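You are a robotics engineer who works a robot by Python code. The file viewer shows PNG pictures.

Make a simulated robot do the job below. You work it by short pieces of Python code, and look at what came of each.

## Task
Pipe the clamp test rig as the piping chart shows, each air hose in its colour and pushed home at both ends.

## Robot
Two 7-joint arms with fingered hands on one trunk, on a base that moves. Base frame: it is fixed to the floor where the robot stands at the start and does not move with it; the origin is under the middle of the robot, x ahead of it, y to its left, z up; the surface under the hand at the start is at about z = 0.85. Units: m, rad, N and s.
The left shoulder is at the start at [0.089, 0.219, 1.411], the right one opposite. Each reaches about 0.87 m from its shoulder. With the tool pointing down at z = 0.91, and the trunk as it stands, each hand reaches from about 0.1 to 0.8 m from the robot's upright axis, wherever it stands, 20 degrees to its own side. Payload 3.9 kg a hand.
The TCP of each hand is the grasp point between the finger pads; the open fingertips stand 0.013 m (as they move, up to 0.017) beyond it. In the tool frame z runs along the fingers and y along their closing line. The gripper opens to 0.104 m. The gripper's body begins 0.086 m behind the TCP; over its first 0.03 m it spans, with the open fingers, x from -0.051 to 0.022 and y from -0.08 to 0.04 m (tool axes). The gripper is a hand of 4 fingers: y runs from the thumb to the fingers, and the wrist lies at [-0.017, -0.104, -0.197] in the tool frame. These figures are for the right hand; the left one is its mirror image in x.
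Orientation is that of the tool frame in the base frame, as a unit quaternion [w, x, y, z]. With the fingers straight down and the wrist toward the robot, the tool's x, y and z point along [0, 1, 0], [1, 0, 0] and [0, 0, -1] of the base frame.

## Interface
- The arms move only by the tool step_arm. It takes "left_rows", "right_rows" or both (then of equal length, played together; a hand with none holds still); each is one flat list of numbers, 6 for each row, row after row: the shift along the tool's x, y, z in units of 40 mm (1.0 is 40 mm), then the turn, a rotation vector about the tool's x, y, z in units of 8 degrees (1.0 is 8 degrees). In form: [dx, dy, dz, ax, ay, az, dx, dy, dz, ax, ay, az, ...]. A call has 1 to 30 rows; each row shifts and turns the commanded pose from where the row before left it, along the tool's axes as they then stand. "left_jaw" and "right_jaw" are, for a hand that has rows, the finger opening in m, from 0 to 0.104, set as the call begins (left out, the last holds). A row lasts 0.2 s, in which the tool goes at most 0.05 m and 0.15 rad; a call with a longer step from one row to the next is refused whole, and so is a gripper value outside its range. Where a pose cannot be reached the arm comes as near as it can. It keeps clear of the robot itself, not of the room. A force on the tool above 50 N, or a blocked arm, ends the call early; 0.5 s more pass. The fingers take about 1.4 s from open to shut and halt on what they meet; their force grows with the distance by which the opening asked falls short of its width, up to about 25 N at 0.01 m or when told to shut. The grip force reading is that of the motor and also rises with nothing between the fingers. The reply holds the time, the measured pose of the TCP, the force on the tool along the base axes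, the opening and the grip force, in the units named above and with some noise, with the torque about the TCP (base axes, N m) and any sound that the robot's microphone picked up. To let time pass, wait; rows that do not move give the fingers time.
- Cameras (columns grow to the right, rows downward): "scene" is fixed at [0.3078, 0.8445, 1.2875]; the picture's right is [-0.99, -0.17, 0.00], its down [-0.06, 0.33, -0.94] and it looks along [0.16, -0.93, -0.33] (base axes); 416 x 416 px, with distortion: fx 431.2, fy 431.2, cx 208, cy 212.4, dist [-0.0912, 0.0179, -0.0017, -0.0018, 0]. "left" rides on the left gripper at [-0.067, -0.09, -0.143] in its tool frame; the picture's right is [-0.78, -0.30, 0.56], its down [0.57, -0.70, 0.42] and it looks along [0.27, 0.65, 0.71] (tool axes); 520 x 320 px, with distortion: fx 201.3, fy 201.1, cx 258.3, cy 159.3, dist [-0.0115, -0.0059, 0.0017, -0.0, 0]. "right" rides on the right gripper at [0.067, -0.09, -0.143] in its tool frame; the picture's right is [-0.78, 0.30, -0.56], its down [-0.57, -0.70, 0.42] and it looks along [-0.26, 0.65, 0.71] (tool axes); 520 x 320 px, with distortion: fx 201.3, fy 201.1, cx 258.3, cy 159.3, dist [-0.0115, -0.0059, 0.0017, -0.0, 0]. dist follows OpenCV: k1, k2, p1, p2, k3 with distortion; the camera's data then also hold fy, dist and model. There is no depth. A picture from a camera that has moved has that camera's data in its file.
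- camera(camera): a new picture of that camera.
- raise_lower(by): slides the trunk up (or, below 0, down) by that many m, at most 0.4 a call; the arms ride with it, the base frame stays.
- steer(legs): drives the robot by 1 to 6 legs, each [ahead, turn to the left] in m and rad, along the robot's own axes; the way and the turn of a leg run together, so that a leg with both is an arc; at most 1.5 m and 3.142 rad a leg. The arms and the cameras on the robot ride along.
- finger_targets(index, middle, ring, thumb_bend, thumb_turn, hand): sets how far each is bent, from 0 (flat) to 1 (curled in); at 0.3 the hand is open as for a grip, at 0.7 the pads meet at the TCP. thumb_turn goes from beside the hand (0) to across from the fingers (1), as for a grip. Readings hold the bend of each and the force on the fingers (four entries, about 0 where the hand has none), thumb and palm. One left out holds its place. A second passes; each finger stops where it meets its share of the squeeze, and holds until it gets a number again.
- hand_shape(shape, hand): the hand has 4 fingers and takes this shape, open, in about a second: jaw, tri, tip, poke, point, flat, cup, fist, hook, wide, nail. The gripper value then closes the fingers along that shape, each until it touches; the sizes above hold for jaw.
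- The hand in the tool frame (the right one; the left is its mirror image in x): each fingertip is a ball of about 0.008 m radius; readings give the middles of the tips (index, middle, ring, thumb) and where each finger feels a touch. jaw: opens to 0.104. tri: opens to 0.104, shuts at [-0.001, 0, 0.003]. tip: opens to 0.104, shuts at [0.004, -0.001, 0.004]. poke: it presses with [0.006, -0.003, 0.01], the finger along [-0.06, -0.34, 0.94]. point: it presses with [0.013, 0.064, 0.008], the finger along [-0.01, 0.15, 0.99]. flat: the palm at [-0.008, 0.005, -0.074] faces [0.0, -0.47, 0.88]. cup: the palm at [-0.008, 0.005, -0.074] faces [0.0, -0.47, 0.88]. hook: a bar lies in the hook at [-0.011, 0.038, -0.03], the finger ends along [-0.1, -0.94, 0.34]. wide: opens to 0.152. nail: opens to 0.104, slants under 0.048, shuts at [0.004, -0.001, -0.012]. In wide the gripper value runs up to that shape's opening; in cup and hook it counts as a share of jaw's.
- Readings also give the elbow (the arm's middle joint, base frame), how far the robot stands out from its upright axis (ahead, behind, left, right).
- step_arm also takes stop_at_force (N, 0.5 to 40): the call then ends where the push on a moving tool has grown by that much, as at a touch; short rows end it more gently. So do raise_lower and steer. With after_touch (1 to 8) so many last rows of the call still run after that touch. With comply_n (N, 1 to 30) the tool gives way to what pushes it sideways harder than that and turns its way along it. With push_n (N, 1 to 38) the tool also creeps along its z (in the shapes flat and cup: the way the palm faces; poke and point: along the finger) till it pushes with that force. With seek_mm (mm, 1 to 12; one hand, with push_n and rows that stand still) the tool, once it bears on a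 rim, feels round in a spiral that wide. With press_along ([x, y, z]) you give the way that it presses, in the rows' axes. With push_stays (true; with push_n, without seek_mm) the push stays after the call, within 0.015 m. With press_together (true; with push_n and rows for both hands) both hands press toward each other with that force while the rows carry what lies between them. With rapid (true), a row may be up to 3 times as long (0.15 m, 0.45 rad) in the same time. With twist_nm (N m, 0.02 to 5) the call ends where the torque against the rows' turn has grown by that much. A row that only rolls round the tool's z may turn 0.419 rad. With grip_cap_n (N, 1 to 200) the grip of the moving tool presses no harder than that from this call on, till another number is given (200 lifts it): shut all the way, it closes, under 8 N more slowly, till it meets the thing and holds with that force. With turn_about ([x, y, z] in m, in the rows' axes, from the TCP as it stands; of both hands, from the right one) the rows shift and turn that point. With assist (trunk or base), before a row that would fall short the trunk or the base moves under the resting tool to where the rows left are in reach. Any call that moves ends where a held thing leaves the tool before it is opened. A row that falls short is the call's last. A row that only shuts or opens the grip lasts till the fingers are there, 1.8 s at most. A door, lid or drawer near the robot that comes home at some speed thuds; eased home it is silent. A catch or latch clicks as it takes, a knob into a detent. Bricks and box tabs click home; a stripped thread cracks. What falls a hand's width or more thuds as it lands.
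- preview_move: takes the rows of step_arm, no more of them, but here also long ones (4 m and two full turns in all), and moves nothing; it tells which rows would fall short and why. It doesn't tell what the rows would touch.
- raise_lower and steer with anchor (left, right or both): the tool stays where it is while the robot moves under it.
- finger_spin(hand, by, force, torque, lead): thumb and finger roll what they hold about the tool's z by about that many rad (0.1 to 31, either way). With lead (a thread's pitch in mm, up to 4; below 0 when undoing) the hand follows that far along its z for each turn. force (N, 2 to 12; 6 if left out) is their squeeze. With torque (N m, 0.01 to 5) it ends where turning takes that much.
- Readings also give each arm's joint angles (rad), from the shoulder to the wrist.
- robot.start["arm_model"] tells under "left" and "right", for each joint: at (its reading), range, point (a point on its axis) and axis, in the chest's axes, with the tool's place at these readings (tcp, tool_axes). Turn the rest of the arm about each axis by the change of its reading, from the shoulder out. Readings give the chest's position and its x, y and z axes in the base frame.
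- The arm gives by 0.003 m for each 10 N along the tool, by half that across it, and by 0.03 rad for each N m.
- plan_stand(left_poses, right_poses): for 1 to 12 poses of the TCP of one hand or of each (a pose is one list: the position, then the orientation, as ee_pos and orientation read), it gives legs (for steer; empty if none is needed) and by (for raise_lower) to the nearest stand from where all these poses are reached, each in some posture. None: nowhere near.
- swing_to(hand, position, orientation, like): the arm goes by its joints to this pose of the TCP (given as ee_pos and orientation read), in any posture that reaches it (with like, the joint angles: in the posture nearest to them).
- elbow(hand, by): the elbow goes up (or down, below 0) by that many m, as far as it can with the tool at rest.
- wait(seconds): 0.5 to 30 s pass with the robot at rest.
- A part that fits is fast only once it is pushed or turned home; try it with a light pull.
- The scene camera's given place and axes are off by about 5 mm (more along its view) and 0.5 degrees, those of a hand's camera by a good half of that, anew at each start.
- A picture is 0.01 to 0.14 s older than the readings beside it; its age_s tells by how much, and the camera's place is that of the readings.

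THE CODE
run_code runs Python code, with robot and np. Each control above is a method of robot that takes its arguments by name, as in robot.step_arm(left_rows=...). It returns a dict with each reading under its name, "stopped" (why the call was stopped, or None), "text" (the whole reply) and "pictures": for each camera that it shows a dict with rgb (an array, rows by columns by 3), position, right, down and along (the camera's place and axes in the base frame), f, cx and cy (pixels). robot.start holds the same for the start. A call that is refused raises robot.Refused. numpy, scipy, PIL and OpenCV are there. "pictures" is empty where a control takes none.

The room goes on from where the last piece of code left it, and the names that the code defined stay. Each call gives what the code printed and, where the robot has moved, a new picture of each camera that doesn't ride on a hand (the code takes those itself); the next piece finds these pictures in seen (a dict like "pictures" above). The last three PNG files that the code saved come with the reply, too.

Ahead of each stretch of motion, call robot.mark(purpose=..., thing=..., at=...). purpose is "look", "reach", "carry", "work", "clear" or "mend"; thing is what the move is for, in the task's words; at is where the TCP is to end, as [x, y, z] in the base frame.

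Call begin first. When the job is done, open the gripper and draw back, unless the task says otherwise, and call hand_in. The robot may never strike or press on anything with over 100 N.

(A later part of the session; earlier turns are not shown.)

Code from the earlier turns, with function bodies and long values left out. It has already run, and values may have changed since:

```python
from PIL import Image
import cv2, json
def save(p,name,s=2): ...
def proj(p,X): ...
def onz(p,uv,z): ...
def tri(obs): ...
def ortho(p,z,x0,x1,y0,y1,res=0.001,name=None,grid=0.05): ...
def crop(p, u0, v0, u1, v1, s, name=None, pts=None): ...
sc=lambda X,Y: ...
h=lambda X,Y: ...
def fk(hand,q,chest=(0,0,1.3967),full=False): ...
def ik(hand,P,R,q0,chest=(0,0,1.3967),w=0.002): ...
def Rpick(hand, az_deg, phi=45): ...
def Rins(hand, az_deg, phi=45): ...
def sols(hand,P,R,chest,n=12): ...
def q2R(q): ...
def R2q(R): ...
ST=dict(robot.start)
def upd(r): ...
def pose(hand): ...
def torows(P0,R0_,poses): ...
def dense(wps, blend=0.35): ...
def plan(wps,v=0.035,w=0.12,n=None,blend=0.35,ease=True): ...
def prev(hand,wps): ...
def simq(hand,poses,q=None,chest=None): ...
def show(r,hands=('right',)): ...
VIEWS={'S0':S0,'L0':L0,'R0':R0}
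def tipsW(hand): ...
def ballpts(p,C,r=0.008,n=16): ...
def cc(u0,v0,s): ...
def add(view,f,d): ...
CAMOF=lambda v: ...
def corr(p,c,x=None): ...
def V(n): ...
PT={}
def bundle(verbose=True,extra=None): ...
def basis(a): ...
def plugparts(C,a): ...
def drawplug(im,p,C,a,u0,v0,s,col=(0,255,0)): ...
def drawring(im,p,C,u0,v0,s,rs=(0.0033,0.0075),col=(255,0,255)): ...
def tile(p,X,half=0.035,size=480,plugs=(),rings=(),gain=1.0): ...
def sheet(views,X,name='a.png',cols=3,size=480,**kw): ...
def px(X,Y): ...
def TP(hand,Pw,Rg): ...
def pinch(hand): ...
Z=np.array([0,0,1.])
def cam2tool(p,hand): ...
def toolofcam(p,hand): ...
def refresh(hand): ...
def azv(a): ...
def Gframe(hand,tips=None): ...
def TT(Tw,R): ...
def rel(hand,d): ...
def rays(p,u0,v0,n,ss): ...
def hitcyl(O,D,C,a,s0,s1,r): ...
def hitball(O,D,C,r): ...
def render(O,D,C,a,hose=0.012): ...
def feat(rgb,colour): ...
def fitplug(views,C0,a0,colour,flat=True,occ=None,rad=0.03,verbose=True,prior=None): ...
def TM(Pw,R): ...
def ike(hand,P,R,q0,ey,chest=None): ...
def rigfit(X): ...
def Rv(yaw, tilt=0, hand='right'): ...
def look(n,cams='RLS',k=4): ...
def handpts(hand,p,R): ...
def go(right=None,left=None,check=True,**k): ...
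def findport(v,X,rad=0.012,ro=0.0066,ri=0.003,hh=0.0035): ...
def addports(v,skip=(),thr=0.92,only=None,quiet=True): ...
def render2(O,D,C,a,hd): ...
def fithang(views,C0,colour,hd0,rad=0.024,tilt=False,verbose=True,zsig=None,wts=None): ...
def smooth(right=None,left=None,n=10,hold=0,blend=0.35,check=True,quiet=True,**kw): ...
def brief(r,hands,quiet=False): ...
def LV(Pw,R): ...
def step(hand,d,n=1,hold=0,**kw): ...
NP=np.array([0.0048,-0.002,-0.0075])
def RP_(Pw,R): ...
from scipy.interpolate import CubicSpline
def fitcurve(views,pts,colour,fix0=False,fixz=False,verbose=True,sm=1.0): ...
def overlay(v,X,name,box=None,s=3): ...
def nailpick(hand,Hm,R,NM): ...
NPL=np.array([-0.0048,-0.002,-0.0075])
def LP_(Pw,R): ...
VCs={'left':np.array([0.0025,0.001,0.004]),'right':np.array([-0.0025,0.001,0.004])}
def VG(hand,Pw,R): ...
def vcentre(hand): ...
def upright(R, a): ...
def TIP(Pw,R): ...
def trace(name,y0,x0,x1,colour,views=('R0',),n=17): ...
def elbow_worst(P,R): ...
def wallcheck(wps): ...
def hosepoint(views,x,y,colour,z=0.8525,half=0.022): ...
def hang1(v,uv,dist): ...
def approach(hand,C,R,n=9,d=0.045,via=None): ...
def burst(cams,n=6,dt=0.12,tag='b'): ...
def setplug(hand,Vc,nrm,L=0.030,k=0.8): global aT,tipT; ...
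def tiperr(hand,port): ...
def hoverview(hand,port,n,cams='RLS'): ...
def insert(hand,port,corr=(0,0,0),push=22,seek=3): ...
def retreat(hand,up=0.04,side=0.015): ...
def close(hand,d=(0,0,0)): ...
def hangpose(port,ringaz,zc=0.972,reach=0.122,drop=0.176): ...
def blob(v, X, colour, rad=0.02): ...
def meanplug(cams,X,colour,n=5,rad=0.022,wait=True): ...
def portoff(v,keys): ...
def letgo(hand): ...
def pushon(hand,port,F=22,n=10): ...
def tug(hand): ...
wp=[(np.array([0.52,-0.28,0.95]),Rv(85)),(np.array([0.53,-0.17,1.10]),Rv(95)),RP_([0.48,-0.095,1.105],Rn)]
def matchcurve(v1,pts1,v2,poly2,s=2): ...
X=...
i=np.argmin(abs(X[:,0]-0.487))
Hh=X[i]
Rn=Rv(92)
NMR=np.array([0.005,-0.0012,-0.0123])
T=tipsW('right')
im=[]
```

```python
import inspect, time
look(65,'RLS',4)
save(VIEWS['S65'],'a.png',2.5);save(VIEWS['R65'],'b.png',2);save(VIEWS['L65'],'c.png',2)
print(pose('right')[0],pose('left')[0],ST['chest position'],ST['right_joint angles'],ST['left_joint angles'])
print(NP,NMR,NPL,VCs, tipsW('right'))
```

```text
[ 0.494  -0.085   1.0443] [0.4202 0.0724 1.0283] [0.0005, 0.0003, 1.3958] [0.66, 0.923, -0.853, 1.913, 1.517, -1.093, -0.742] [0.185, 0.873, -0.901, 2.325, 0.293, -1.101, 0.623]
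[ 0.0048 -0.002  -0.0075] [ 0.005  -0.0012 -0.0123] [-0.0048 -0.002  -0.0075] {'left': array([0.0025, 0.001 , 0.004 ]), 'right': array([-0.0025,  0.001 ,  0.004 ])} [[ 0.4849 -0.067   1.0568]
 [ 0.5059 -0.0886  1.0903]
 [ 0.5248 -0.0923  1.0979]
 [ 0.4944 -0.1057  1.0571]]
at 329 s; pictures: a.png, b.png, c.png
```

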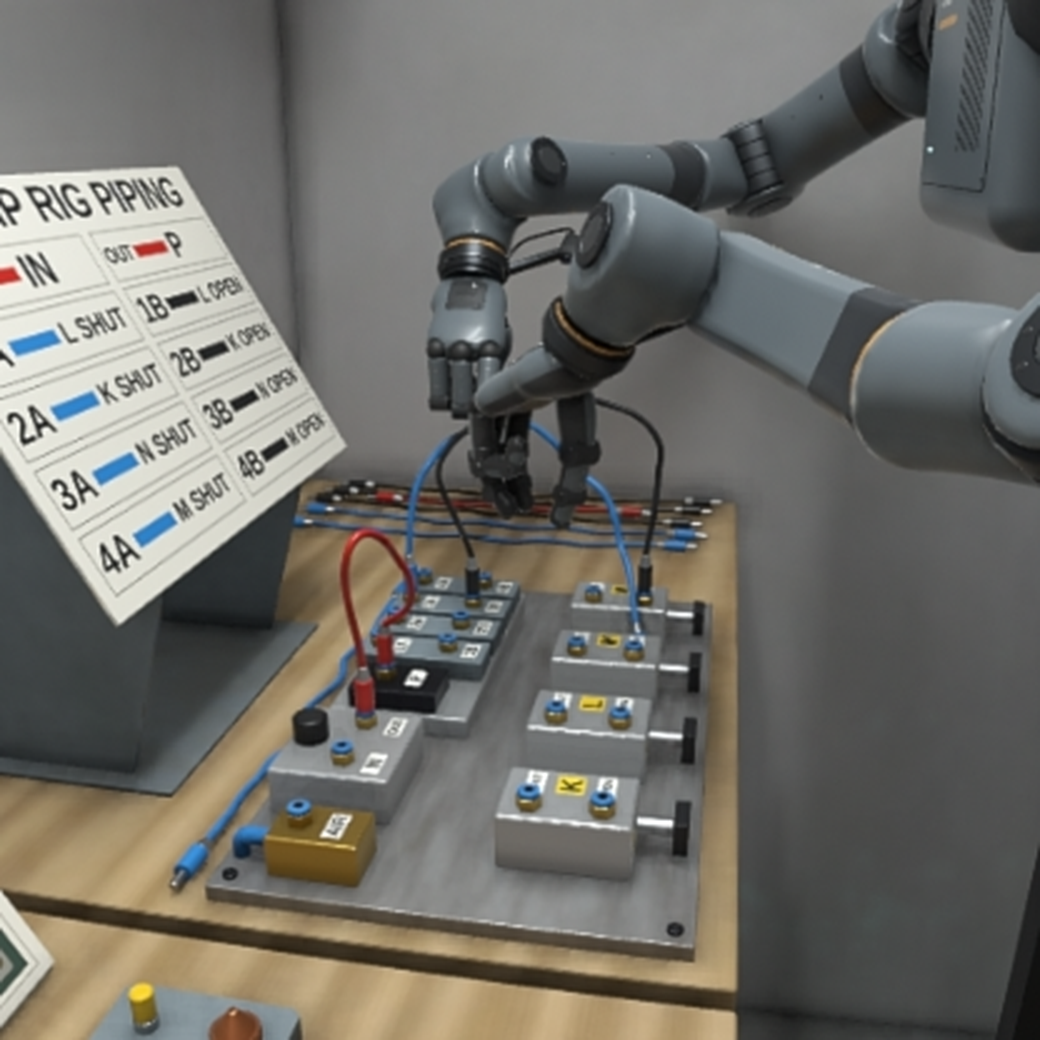

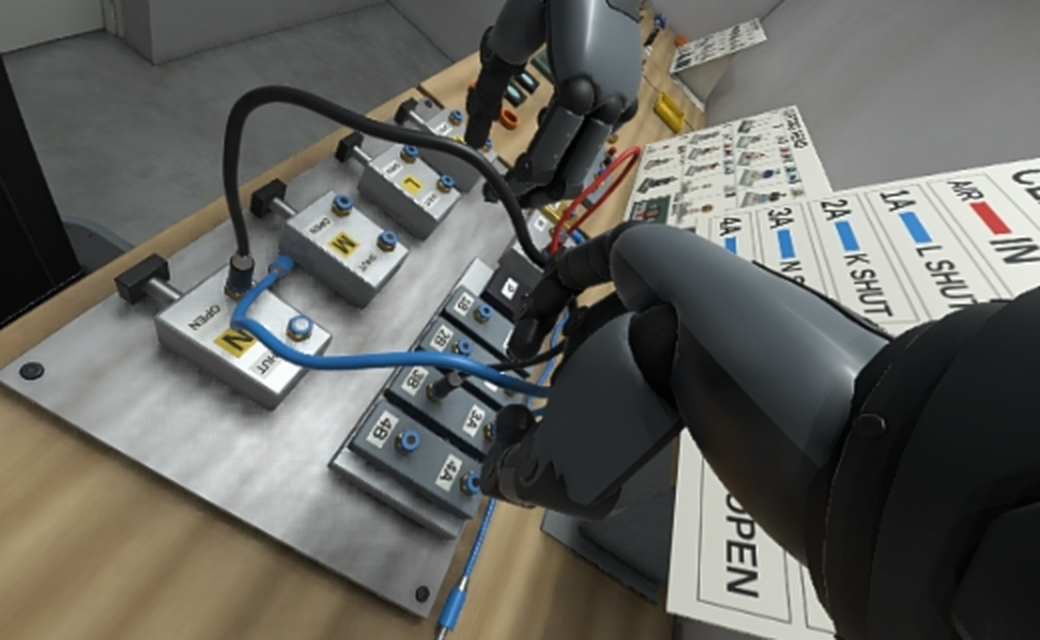

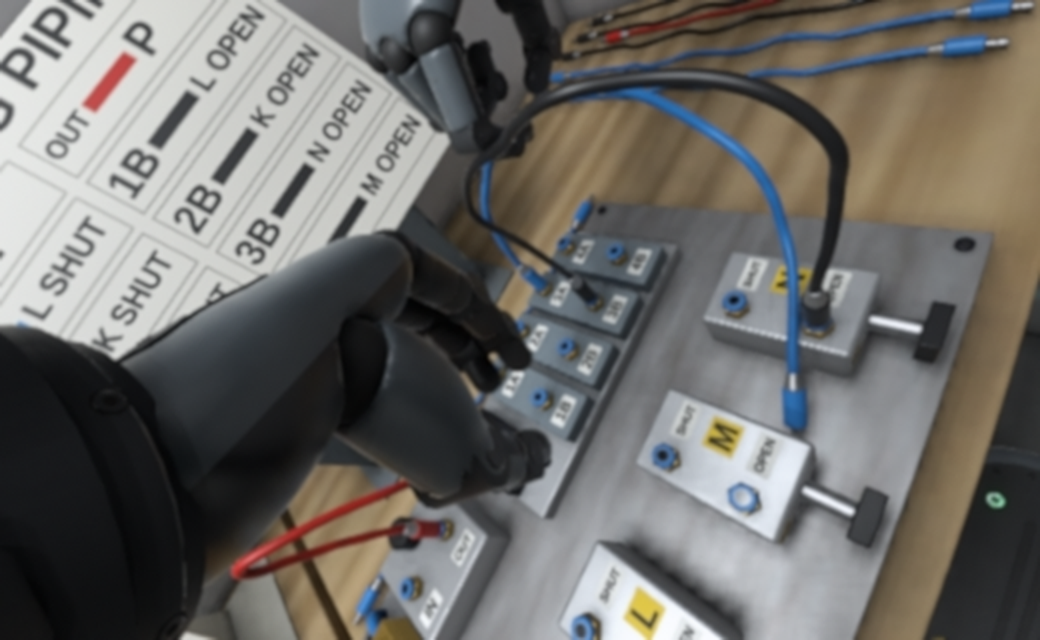

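```python
for k,v in list(globals().items()):
    if isinstance(v,np.ndarray) and v.shape==(200,3):
        s=np.r_[0,np.cumsum(np.linalg.norm(np.diff(v,axis=0),axis=1))];print(k,v[0],v[100],v[-1],s[-1].round(3))
print(Hh)
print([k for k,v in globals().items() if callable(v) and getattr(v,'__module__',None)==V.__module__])
```

```text
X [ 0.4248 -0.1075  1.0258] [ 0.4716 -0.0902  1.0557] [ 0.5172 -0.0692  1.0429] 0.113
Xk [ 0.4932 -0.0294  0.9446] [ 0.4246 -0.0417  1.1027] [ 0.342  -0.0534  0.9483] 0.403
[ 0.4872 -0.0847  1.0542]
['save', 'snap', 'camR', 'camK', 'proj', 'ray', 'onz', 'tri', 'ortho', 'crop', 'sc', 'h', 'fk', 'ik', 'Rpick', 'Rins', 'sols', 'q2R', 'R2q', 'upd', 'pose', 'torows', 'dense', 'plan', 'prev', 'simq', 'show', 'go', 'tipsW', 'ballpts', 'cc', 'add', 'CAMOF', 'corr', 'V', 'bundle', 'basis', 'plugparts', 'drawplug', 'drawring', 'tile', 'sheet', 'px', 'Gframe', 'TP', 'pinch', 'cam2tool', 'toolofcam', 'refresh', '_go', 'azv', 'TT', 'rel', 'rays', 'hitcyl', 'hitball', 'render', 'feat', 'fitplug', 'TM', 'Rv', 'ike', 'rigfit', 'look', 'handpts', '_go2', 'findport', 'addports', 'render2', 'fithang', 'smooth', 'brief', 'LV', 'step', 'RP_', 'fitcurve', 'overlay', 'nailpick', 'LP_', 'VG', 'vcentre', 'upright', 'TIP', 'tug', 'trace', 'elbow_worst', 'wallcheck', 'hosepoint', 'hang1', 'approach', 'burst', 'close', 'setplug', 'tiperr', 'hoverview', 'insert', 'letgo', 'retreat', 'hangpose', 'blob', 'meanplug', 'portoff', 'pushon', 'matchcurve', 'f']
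at 329 s; pictures: none, as the robot has not moved
```

```python
pts=[[0.5512,-0.0306,0.9446],[0.548,-0.042,0.99],[0.530,-0.061,1.03],[0.487,-0.085,1.054],[0.452,-0.098,1.048],[0.4248,-0.1075,1.0258],[0.39,-0.10,0.995],[0.365,-0.075,0.955],[0.353,-0.045,0.925],[0.345,-0.02,0.898]]
Xb,sb=fitcurve(['R65','L65','S65'],pts,'blue',fix0=True)
i=np.argmin(np.linalg.norm(Xb-Hh,axis=1));print(sb[i],sb[-1]-sb[i])
overlay('R65',Xb,'a.png',s=4);overlay('L65',Xb,'b.png',s=4);overlay('S65',Xb,'c.png',s=5)
```

```text
[[ 0.5512 -0.0306  0.9446]
 [ 0.5493 -0.0385  0.9915]
 [ 0.5293 -0.0582  1.0315]
 [ 0.4849 -0.0832  1.0485]
 [ 0.4507 -0.0949  1.0483]
 [ 0.4247 -0.1073  1.0259]
 [ 0.3905 -0.1029  0.9932]
 [ 0.3644 -0.0801  0.9514]
 [ 0.3524 -0.052   0.9184]
 [ 0.3459 -0.0224  0.8957]] length 0.411
0.15109396254907456 0.25982531457004343
at 329 s; pictures: a.png, b.png, c.png
```

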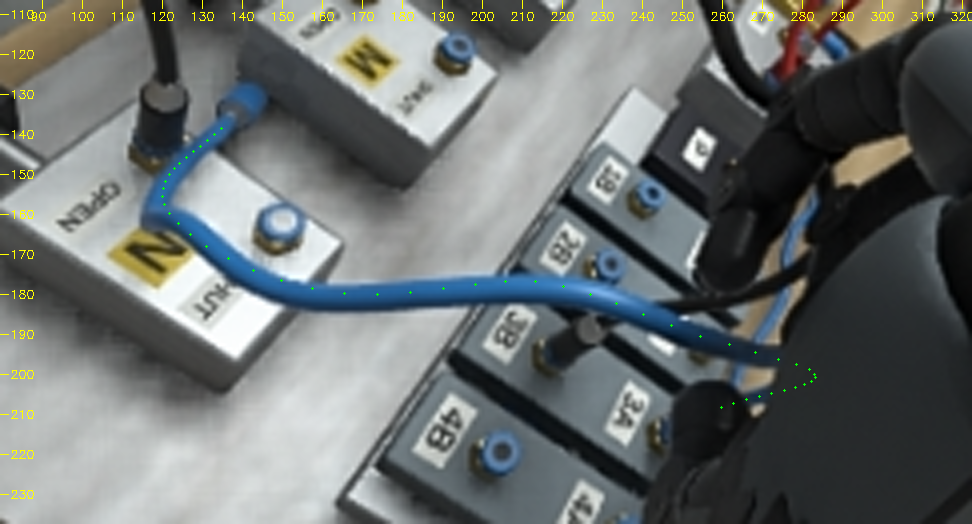

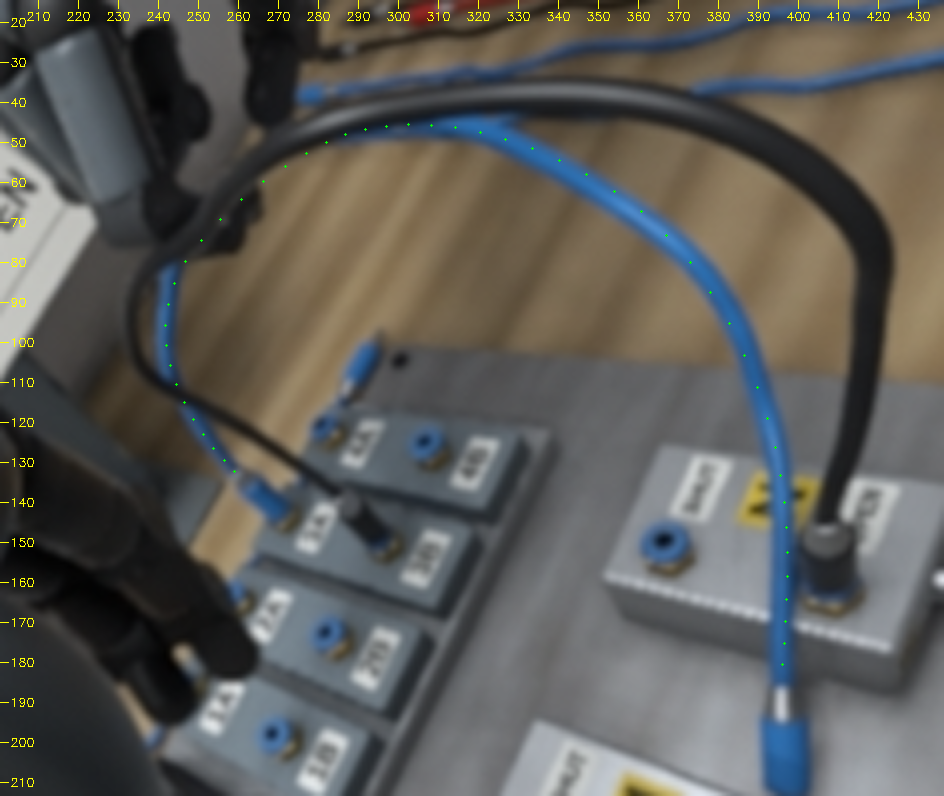

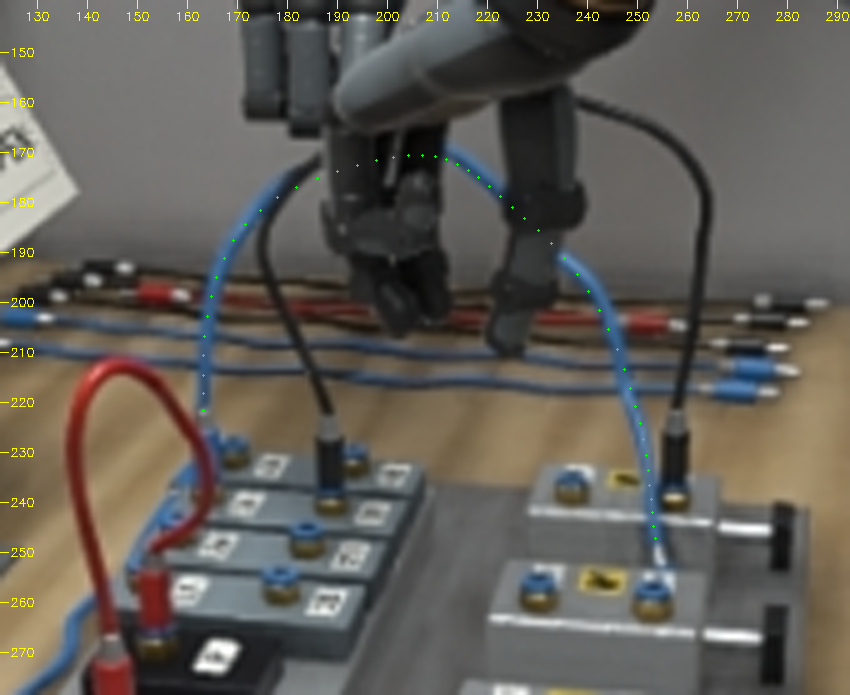

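```python
i=np.argmin(abs(X[:,0]-0.449));H2=X[i].copy();d=X[i-8]-X[i+8];d/=np.linalg.norm(d);print(H2,d,np.degrees(np.arctan2(d[1],d[0])),np.degrees(np.arcsin(d[2])))
R=Rv(92,6);Pn=H2+Z*0.002-R@NMR
print(wallcheck([(Pn,R)]),ST['stands out'],ST['right_elbow'],[ (k,v) for k,v in ST.items() if 'trunk' in k])
robot.mark(purpose='mend',thing='blue hose from 3A, taken at its middle',at=[float(x) for x in Pn])
smooth(right=[(Pn,R)],n=5,hold=1)
look(66,'RL',3);print(tipsW('right'),ST['stands out'])
sheet(['R66','L66'],H2,size=640,half=0.04,gain=1.6)
```

```text
[ 0.4489 -0.0976  1.0491] [-0.8284 -0.2854 -0.482 ] -160.99021451998084 -28.81350966127542
  worst elbow y -0.453 wrist y -0.2 reach 0.414 0.467
-0.4534869305256703 [0.563, 0.235, 0.502, 0.495] [0.2477, -0.4214, 1.2688] [('trunk travel left (down, up)', [-0.851, 0.089])]
  ELBOW near wall 0.524
[[ 0.4439 -0.0773  1.05  ]
 [ 0.4614 -0.0989  1.0856]
 [ 0.4793 -0.1024  1.0951]
 [ 0.4536 -0.116   1.0513]] [0.505, 0.235, 0.502, 0.524]
at 331 s; pictures: scene, a.png
```

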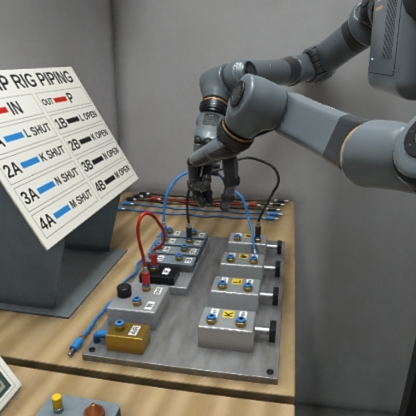

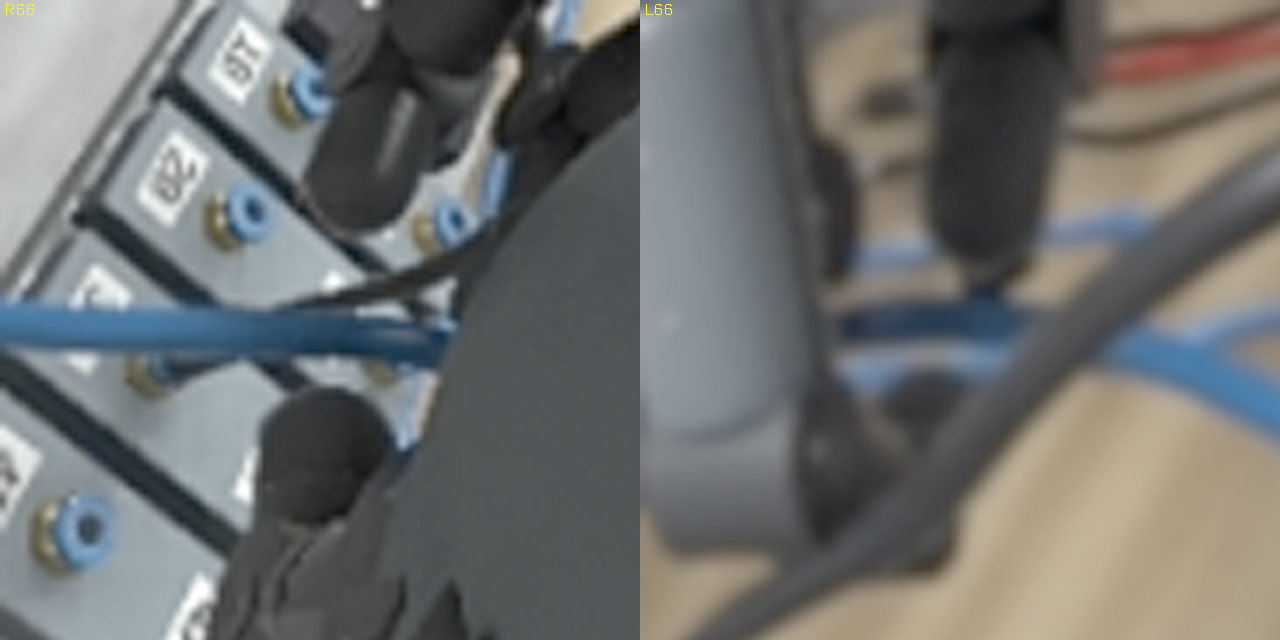

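```python
r=upd(robot.step_arm(right_rows=[0]*6*3,right_jaw=0.0,grip_cap_n=5));refresh('right');brief(r,('right',))
tp=np.array(r['right_fingertips']);print('tip gap',(tp[0]-tp[3]).round(4))
look(67,'RL',3)
sheet(['R67','L67'],H2,size=640,half=0.04,gain=1.6)
```

```text
ELBOW near wall 0.524
  332.7 right [0.4555, -0.0954, 1.0389] F [0.1, -0.1, 0.8] open 0.0 grip 5.1 ff [0.0, 0.1, 0.0, 0.1, 0.1, 0.1]
tip gap [0.0066 0.0183 0.001 ]
at 333 s; pictures: scene, a.png
```

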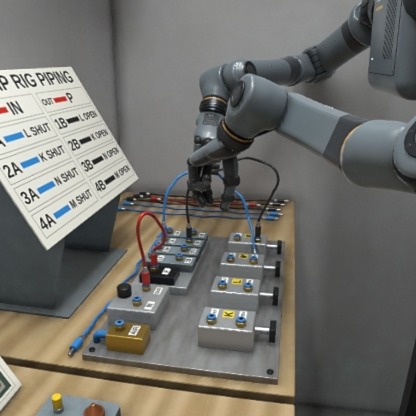

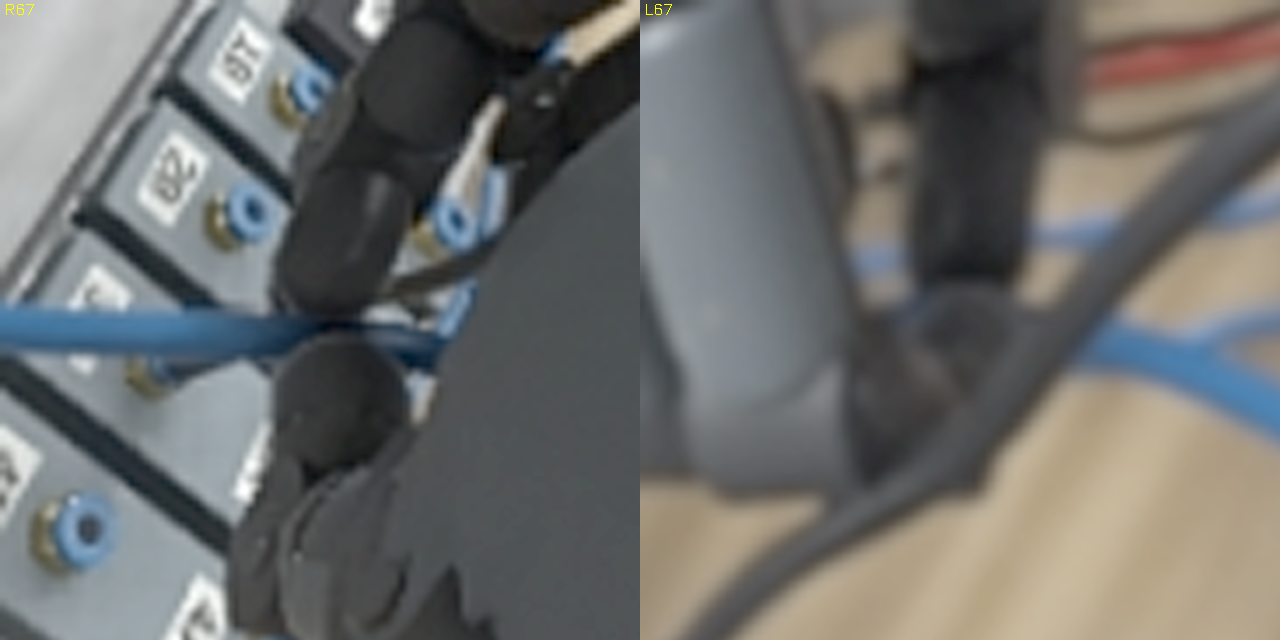

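```python
r=upd(robot.wait(seconds=0.5));brief(r,('right',));tp=np.array(r['right_fingertips']);print('tip gap',(tp[0]-tp[3]).round(4),tp[[0,3]]);print([l for l in r['text'].split('\n') if l.startswith('right_')])
look(67,'RL',3)
sheet(['R67','L67'],H2,size=640,half=0.03,gain=2.2)
```

```text
ELBOW near wall 0.524
  333.2 right [0.4556, -0.0954, 1.0389] F [-1.0, -0.1, 1.0] open 0.0 grip 4.6 ff [0.1, 0.0, 0.0, 0.1, 0.1, 0.0]
tip gap [0.0066 0.0183 0.001 ] [[ 0.0078  0.0057 -0.0119]
 [ 0.0012 -0.0126 -0.0129]]
['right_ee_pos: [0.4556, -0.0954, 1.0389]', 'right_orientation: [0.053, -0.018, 0.998, 0.001]', 'right_force: [-1.0, -0.1, 1.0]', 'right_mean force: [0.28, -0.38, 1.02]', 'right_wrist_torque: [0.02, 0.03, 0.02]', 'right_opening: 0.0', 'right_grasp_force: 4.6', 'right_shape: nail', 'right_bend: [0.76, 0.99, 1.0, 0.5, 1.0]', 'right_finger forces: [0.1, 0.0, 0.0, 0.1, 0.1, 0.0]', 'right_fingertips: [[0.0078, 0.0057, -0.0119], [-0.0111, -0.0028, -0.055], [-0.03, -0.0061, -0.0618], [0.0012, -0.0126, -0.0129]]', 'right_joint angles: [0.527, 1.058, -0.86, 2.136, 1.372, -0.962, -0.698]', 'right_elbow: [0.212, -0.4538, 1.2749]']
at 333 s; pictures: scene, a.png
```

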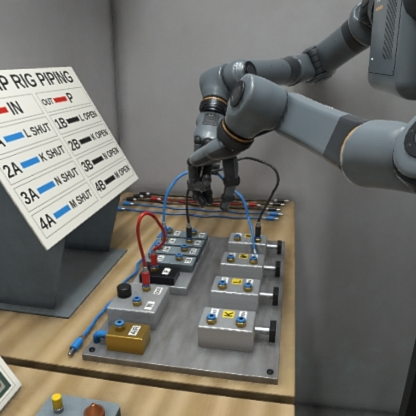

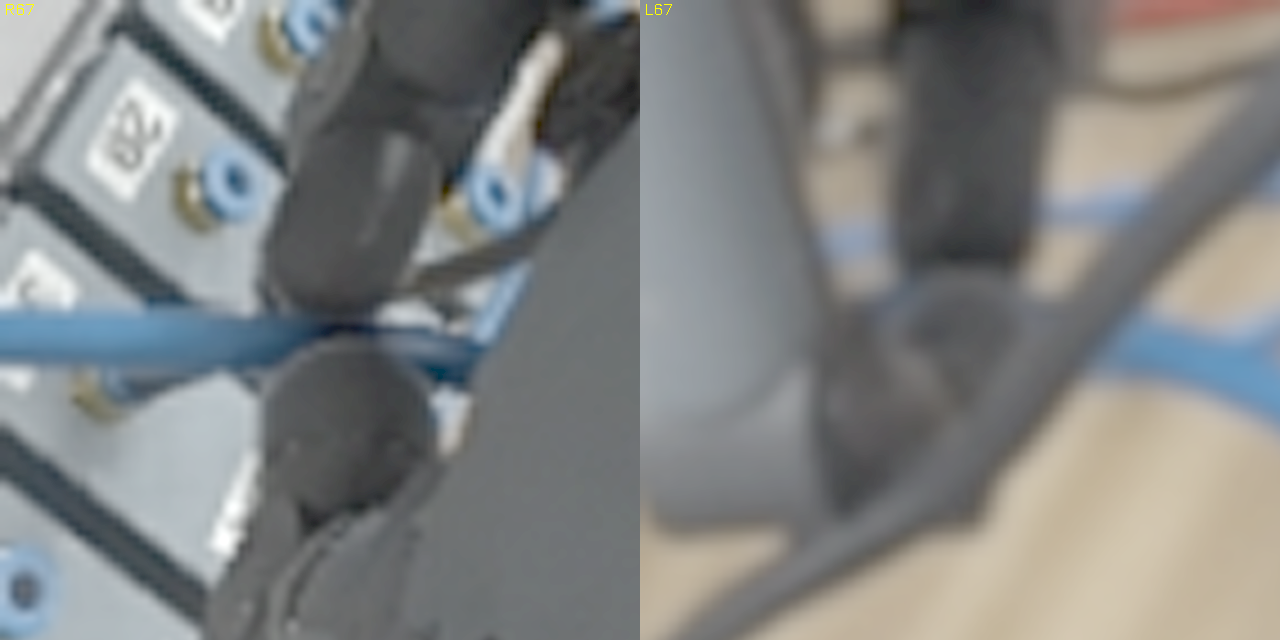

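```python
wps=[RP_([0.482,-0.078,1.072],Rv(68,2)),RP_([0.487,-0.074,1.098],Rv(24,-3))]
w=wallcheck(wps);assert w>-0.457
robot.mark(purpose='mend',thing='blue hose lifted so that its plug hangs',at=[float(x) for x in wps[-1][0]])
smooth(right=wps,n=14,hold=3)
look(68,'RLS',3)
save(VIEWS['R68'],'a.png',2);save(VIEWS['L68'],'b.png',2);crop(VIEWS['S68'],130,110,310,300,5,'c.png');
```

```text
worst elbow y -0.453 wrist y -0.199 reach 0.36 0.415
Traceback (most recent call last):
  File "code101", line 4, in <module>
    smooth(right=wps,n=14,hold=3)
    ~~~~~~^^^^^^^^^^^^^^^^^^^^^^^
  File "code39", line 13, in smooth
    r=upd(robot.step_arm(**{k+'_rows':rows[k][6*i:6*(i+m)] for k in wp},**kw))
          ~~~~~~~~~~~~~~^^^^^^^^^^^^^^^^^^^^^^^^^^^^^^^^^^^^^^^^^^^^^^^^^^^^^
Refused: row 6 steps farther than a row can; nothing moved
at 333 s; pictures: scene
```

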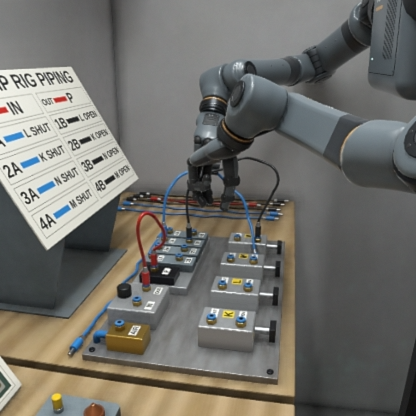

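```python
smooth(right=wps,n=17,hold=2)
look(68,'RLS',3)
save(VIEWS['R68'],'a.png',2);save(VIEWS['L68'],'b.png',2);crop(VIEWS['S68'],130,110,310,300,5,'c.png');
```

```text
at 338 s; pictures: scene, a.png, b.png, c.png
```

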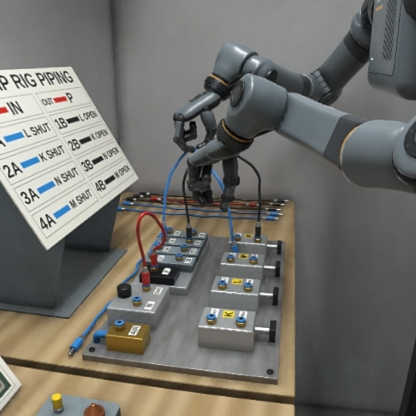

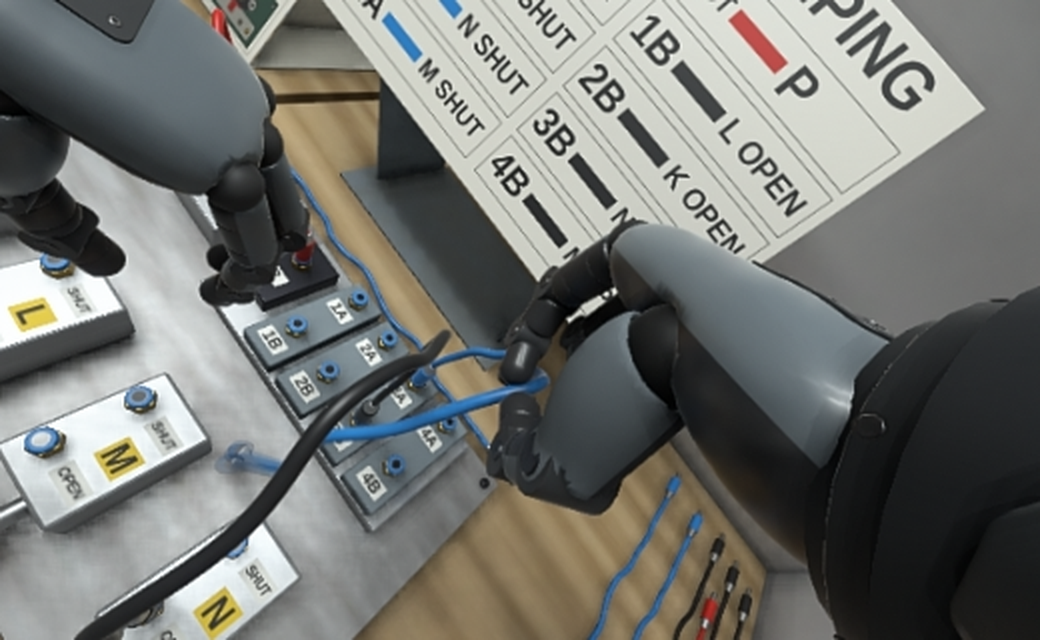

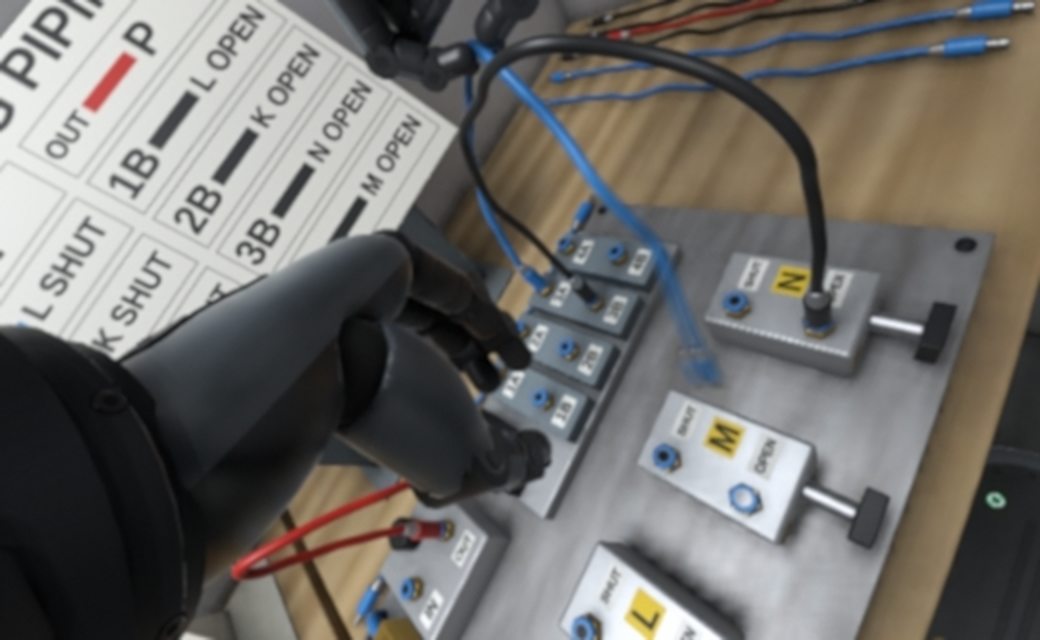

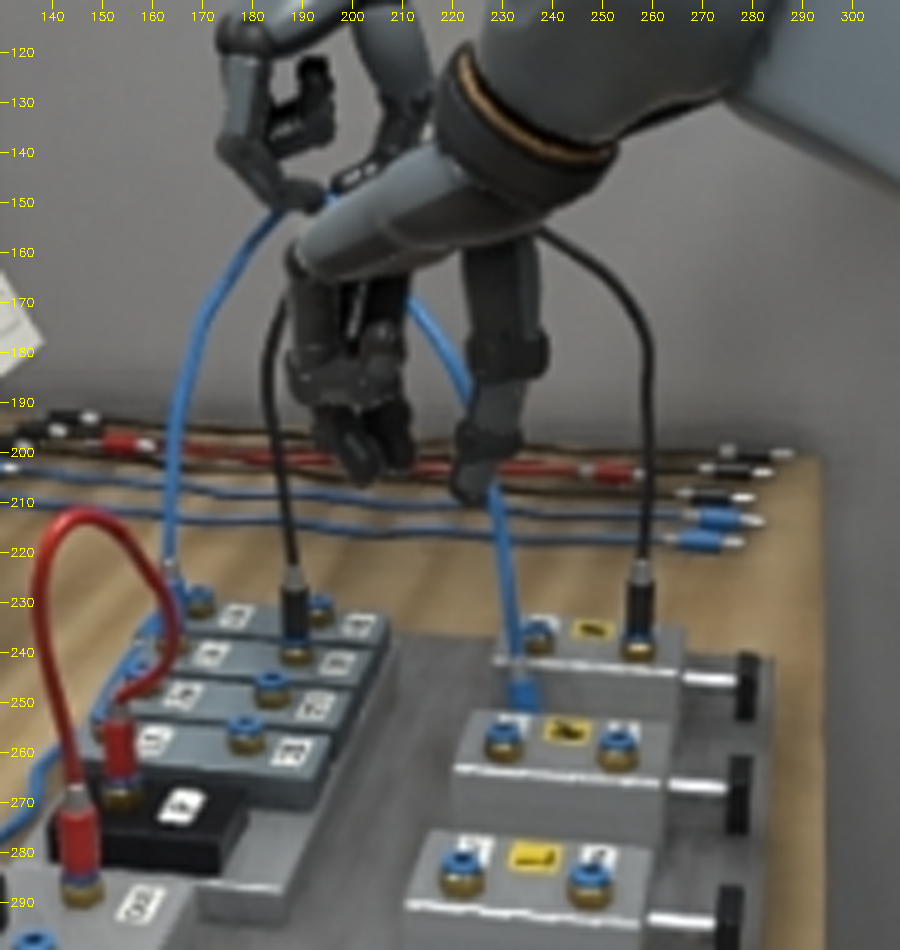

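```python
C=meanplug('RL',[0.392,0.012,0.905],'blue',n=4,rad=0.028)
look(69,'RLS',1)
sheet(['R69','L69','S69'],C,plugs=[(C,-Z)],size=450,half=0.04,gain=1.4)
print(ST['right_finger forces'],ST['right_force'],ST['stands out'])
```

```text
R []
  L [[347.0, 184.6], [346.9, 184.6], [346.9, 184.6], [347.0, 184.7]]
mean [0.2232 0.1246 1.4086] [array([-10347. , -10184.6])]
[0.0, 0.0, 0.0, 0.1, 0.1, 0.0] [0.5, -0.3, -1.1] [0.545, 0.235, 0.502, 0.49]
at 339 s; pictures: scene, a.png
```

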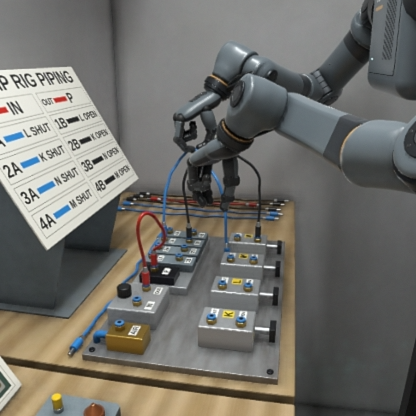

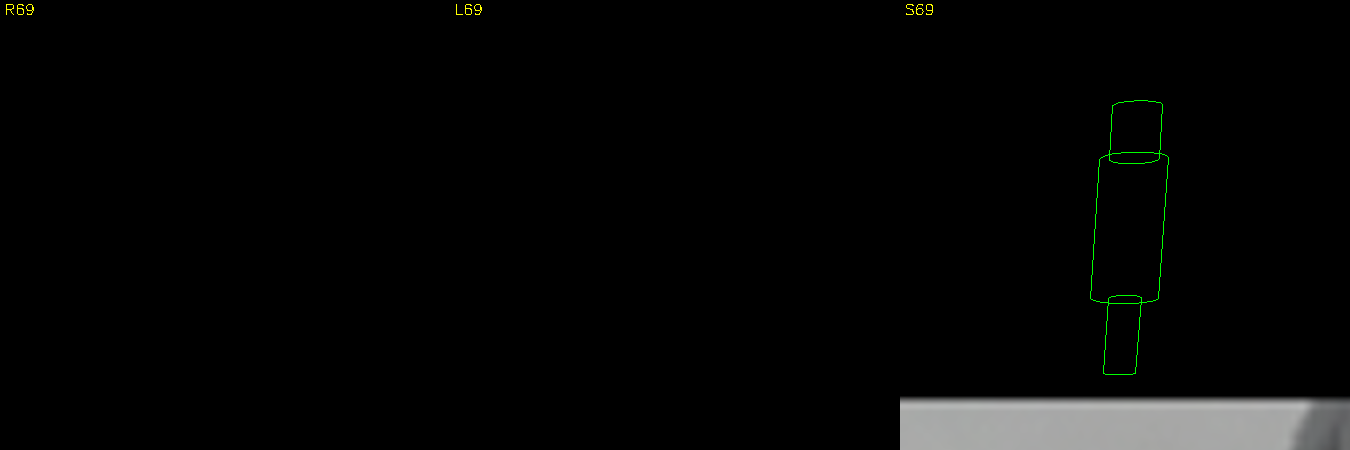

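```python
C=np.array([0.40,0.008,0.895])
C,a=fithang(['R69','L69','S69'],C,'blue',[0.2,-0.15,1],tilt=True)
sheet(['R69','L69','S69'],C,plugs=[(C,a)],size=450,half=0.04,gain=1.4)
```

```text
hang [ 0.4036 -0.0073  0.8921] [-0.1343  0.247  -0.9597] [ 0.1  -0.29  0.95] cost 45.8
at 339 s; pictures: a.png
```

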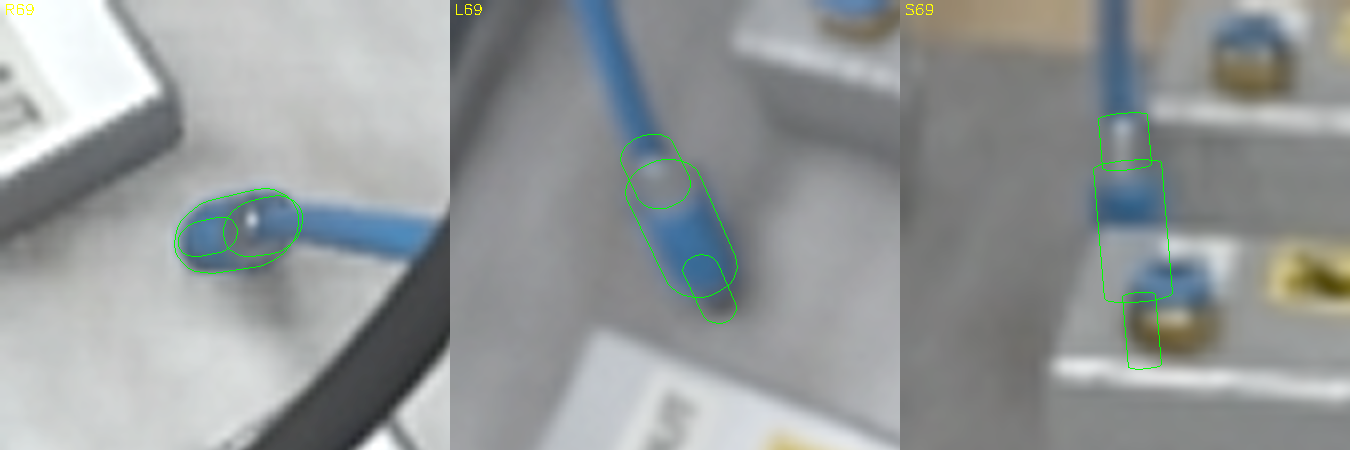

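```python
P,R=pose('right');pin=P+R@NP;print(pin)
J=PT['3A']+Z*0.0335
Xa,sa=fitcurve(['R69','L69','S69'],[J,[0.548,-0.04,0.985],[0.538,-0.055,1.03],[0.518,-0.07,1.07],pin+[0.008,-0.003,-0.003]],'blue',fix0=True)
Xf,sf=fitcurve(['R69','L69','S69'],[[0.406,-0.011,0.909],[0.41,-0.02,0.955],[0.42,-0.03,1.0],[0.445,-0.048,1.05],pin+[-0.012,0.008,-0.01]],'blue')
overlay('R69',np.vstack([Xa,Xf]),'a.png',s=4);overlay('L69',np.vstack([Xa,Xf]),'b.png',s=4);overlay('S69',np.vstack([Xa,Xf]),'c.png',s=5)
```

```text
[ 0.4859 -0.0742  1.0981]
[[ 0.5512 -0.0306  0.9445]
 [ 0.5509 -0.0386  0.9859]
 [ 0.5437 -0.0548  1.032 ]
 [ 0.5255 -0.0763  1.0728]
 [ 0.4967 -0.0801  1.097 ]] length 0.181
[[ 0.4089 -0.0143  0.9078]
 [ 0.4092 -0.0248  0.9542]
 [ 0.4149 -0.0352  1.0004]
 [ 0.4403 -0.0497  1.0522]
 [ 0.4702 -0.0692  1.0895]] length 0.207
at 339 s; pictures: a.png, b.png, c.png
```

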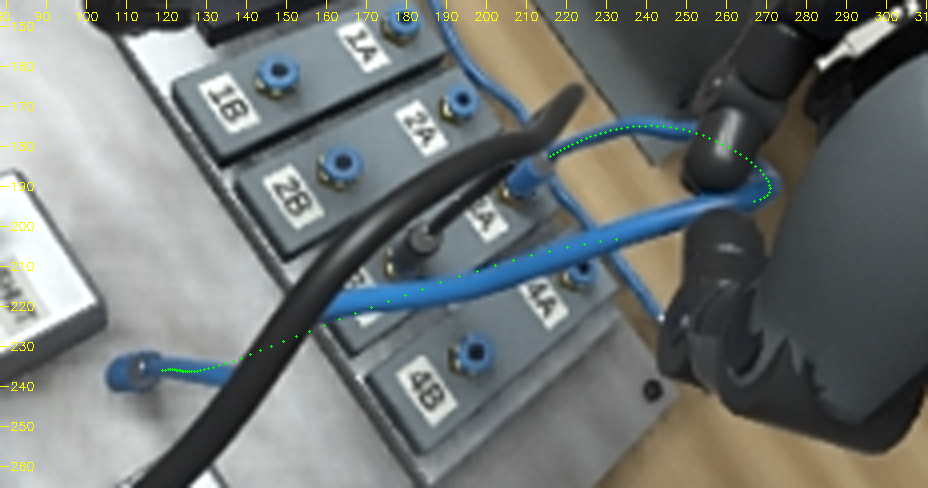

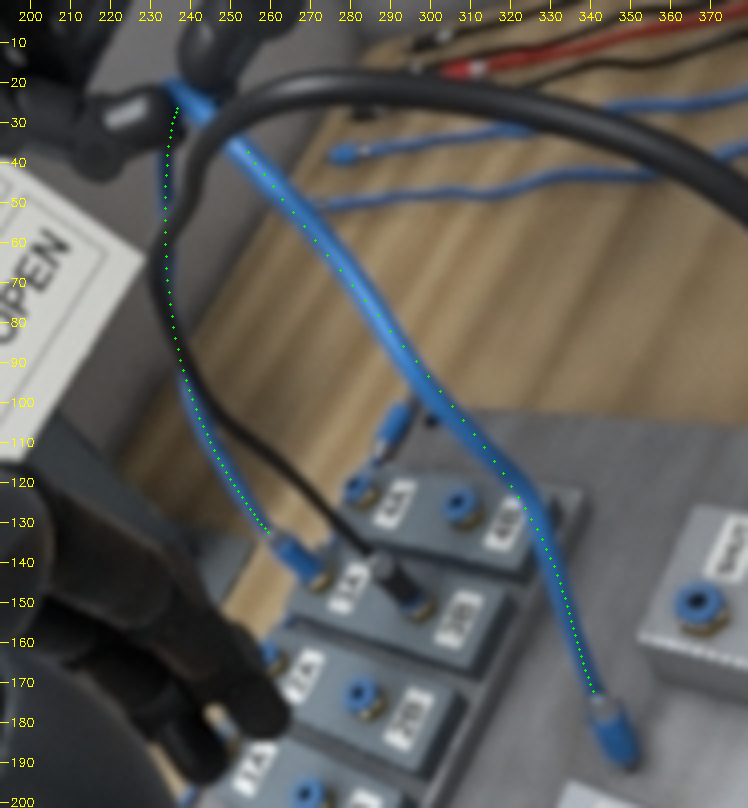

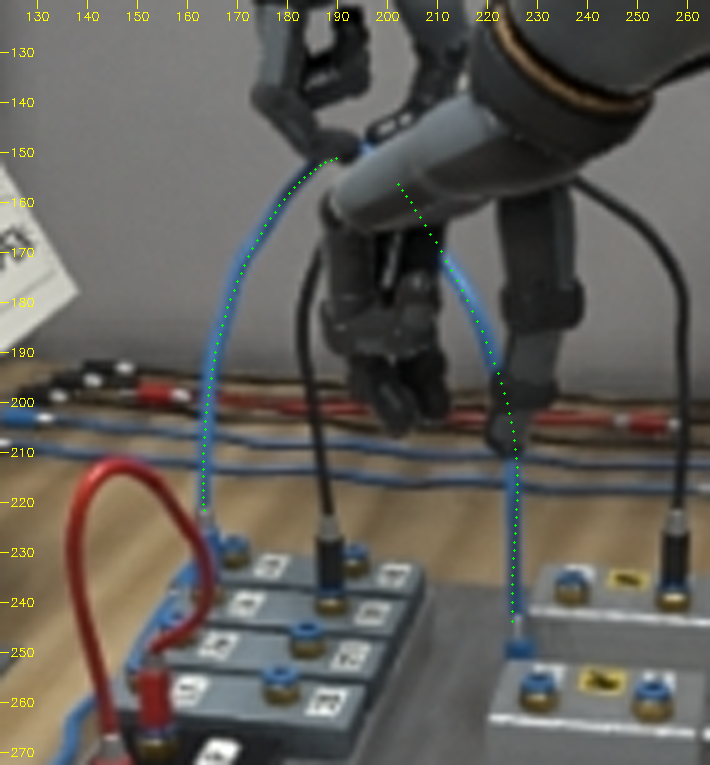

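```python
wr=[RP_([0.498,-0.071,1.112],Rv(20,-16))]
w=wallcheck(wr)
RL=Rv(-5,-8,'left');wl=[VG('left',[0.41,0.06,0.95],RL)]
if w>-0.466:
    robot.mark(purpose='mend',thing='blue plug lifted, left hand beside it',at=[float(x) for x in wl[-1][0]])
    smooth(right=wr,left=wl,n=9,hold=4,left_jaw=0.032)
    look(70,'RLS',1);print(ST['stands out'])
    C,a=fithang(['R70','L70','S70'],[0.405,0.01,0.92],'blue',[0.1,-0.25,1],tilt=True)
    sheet(['R70','L70','S70'],C,plugs=[(C,a)],size=450,half=0.05,gain=1.4)
```

```text
worst elbow y -0.458 wrist y -0.175 reach 0.359 0.373
[0.56, 0.235, 0.442, 0.493]
hang [0.4152 0.0049 0.9117] [-0.073   0.1632 -0.9839] [-0.04 -0.24  0.97] cost 82.2
at 342 s; pictures: scene, a.png
```

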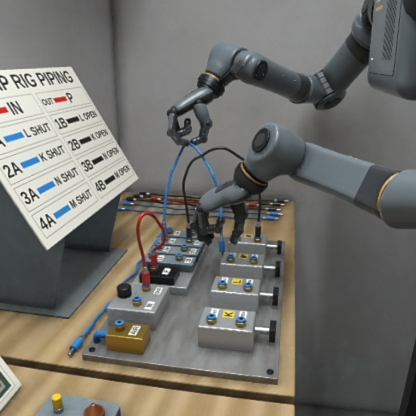

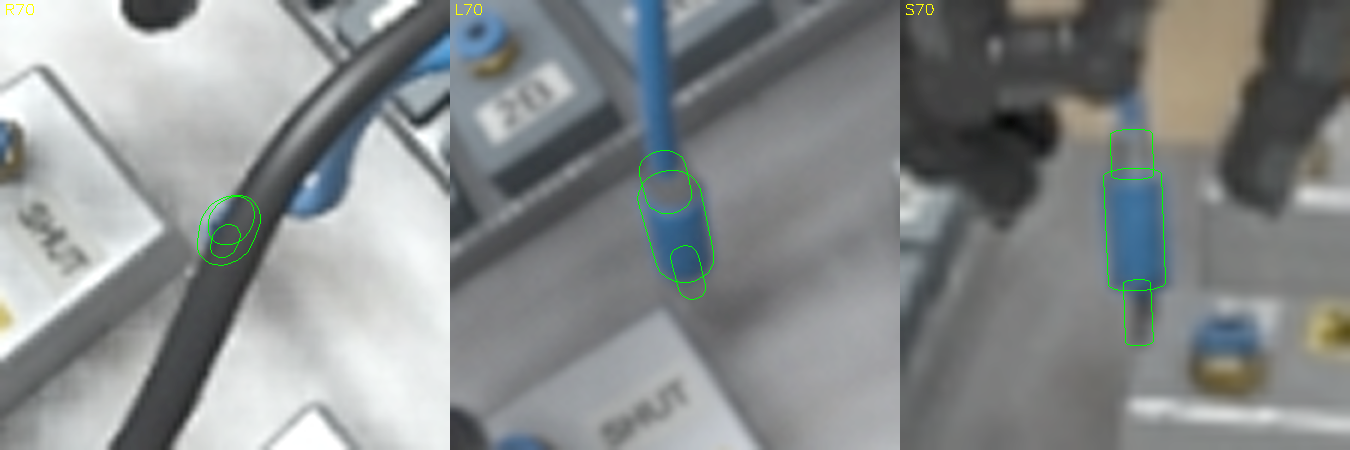

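```python
G=C+Z*0.003
robot.mark(purpose='mend',thing='hanging blue plug',at=[float(x) for x in VG('left',G,RL)[0]])
smooth(left=[VG('left',G+[0.001,0.026,0.012],RL),VG('left',G,RL)],n=7,hold=2)
look(71,'RLS',1)
C2,a=fithang(['L71','S71'],C,'blue',[0.0,-0.25,1],zsig=1.0)
P,R=pose('left');Vw=P+R@VCs['left'];print((C2-Vw)*1000)
sheet(['R71','L71','S71'],C2,plugs=[(C2,a)],rings=[Vw],size=450,half=0.04,gain=1.5)
```

```text
hang [0.4178 0.0038 0.9118]  [-0.16 -0.47  0.87] cost 77.3
[ 2.5    -1.2538 -4.0525]
at 345 s; pictures: scene, a.png
```

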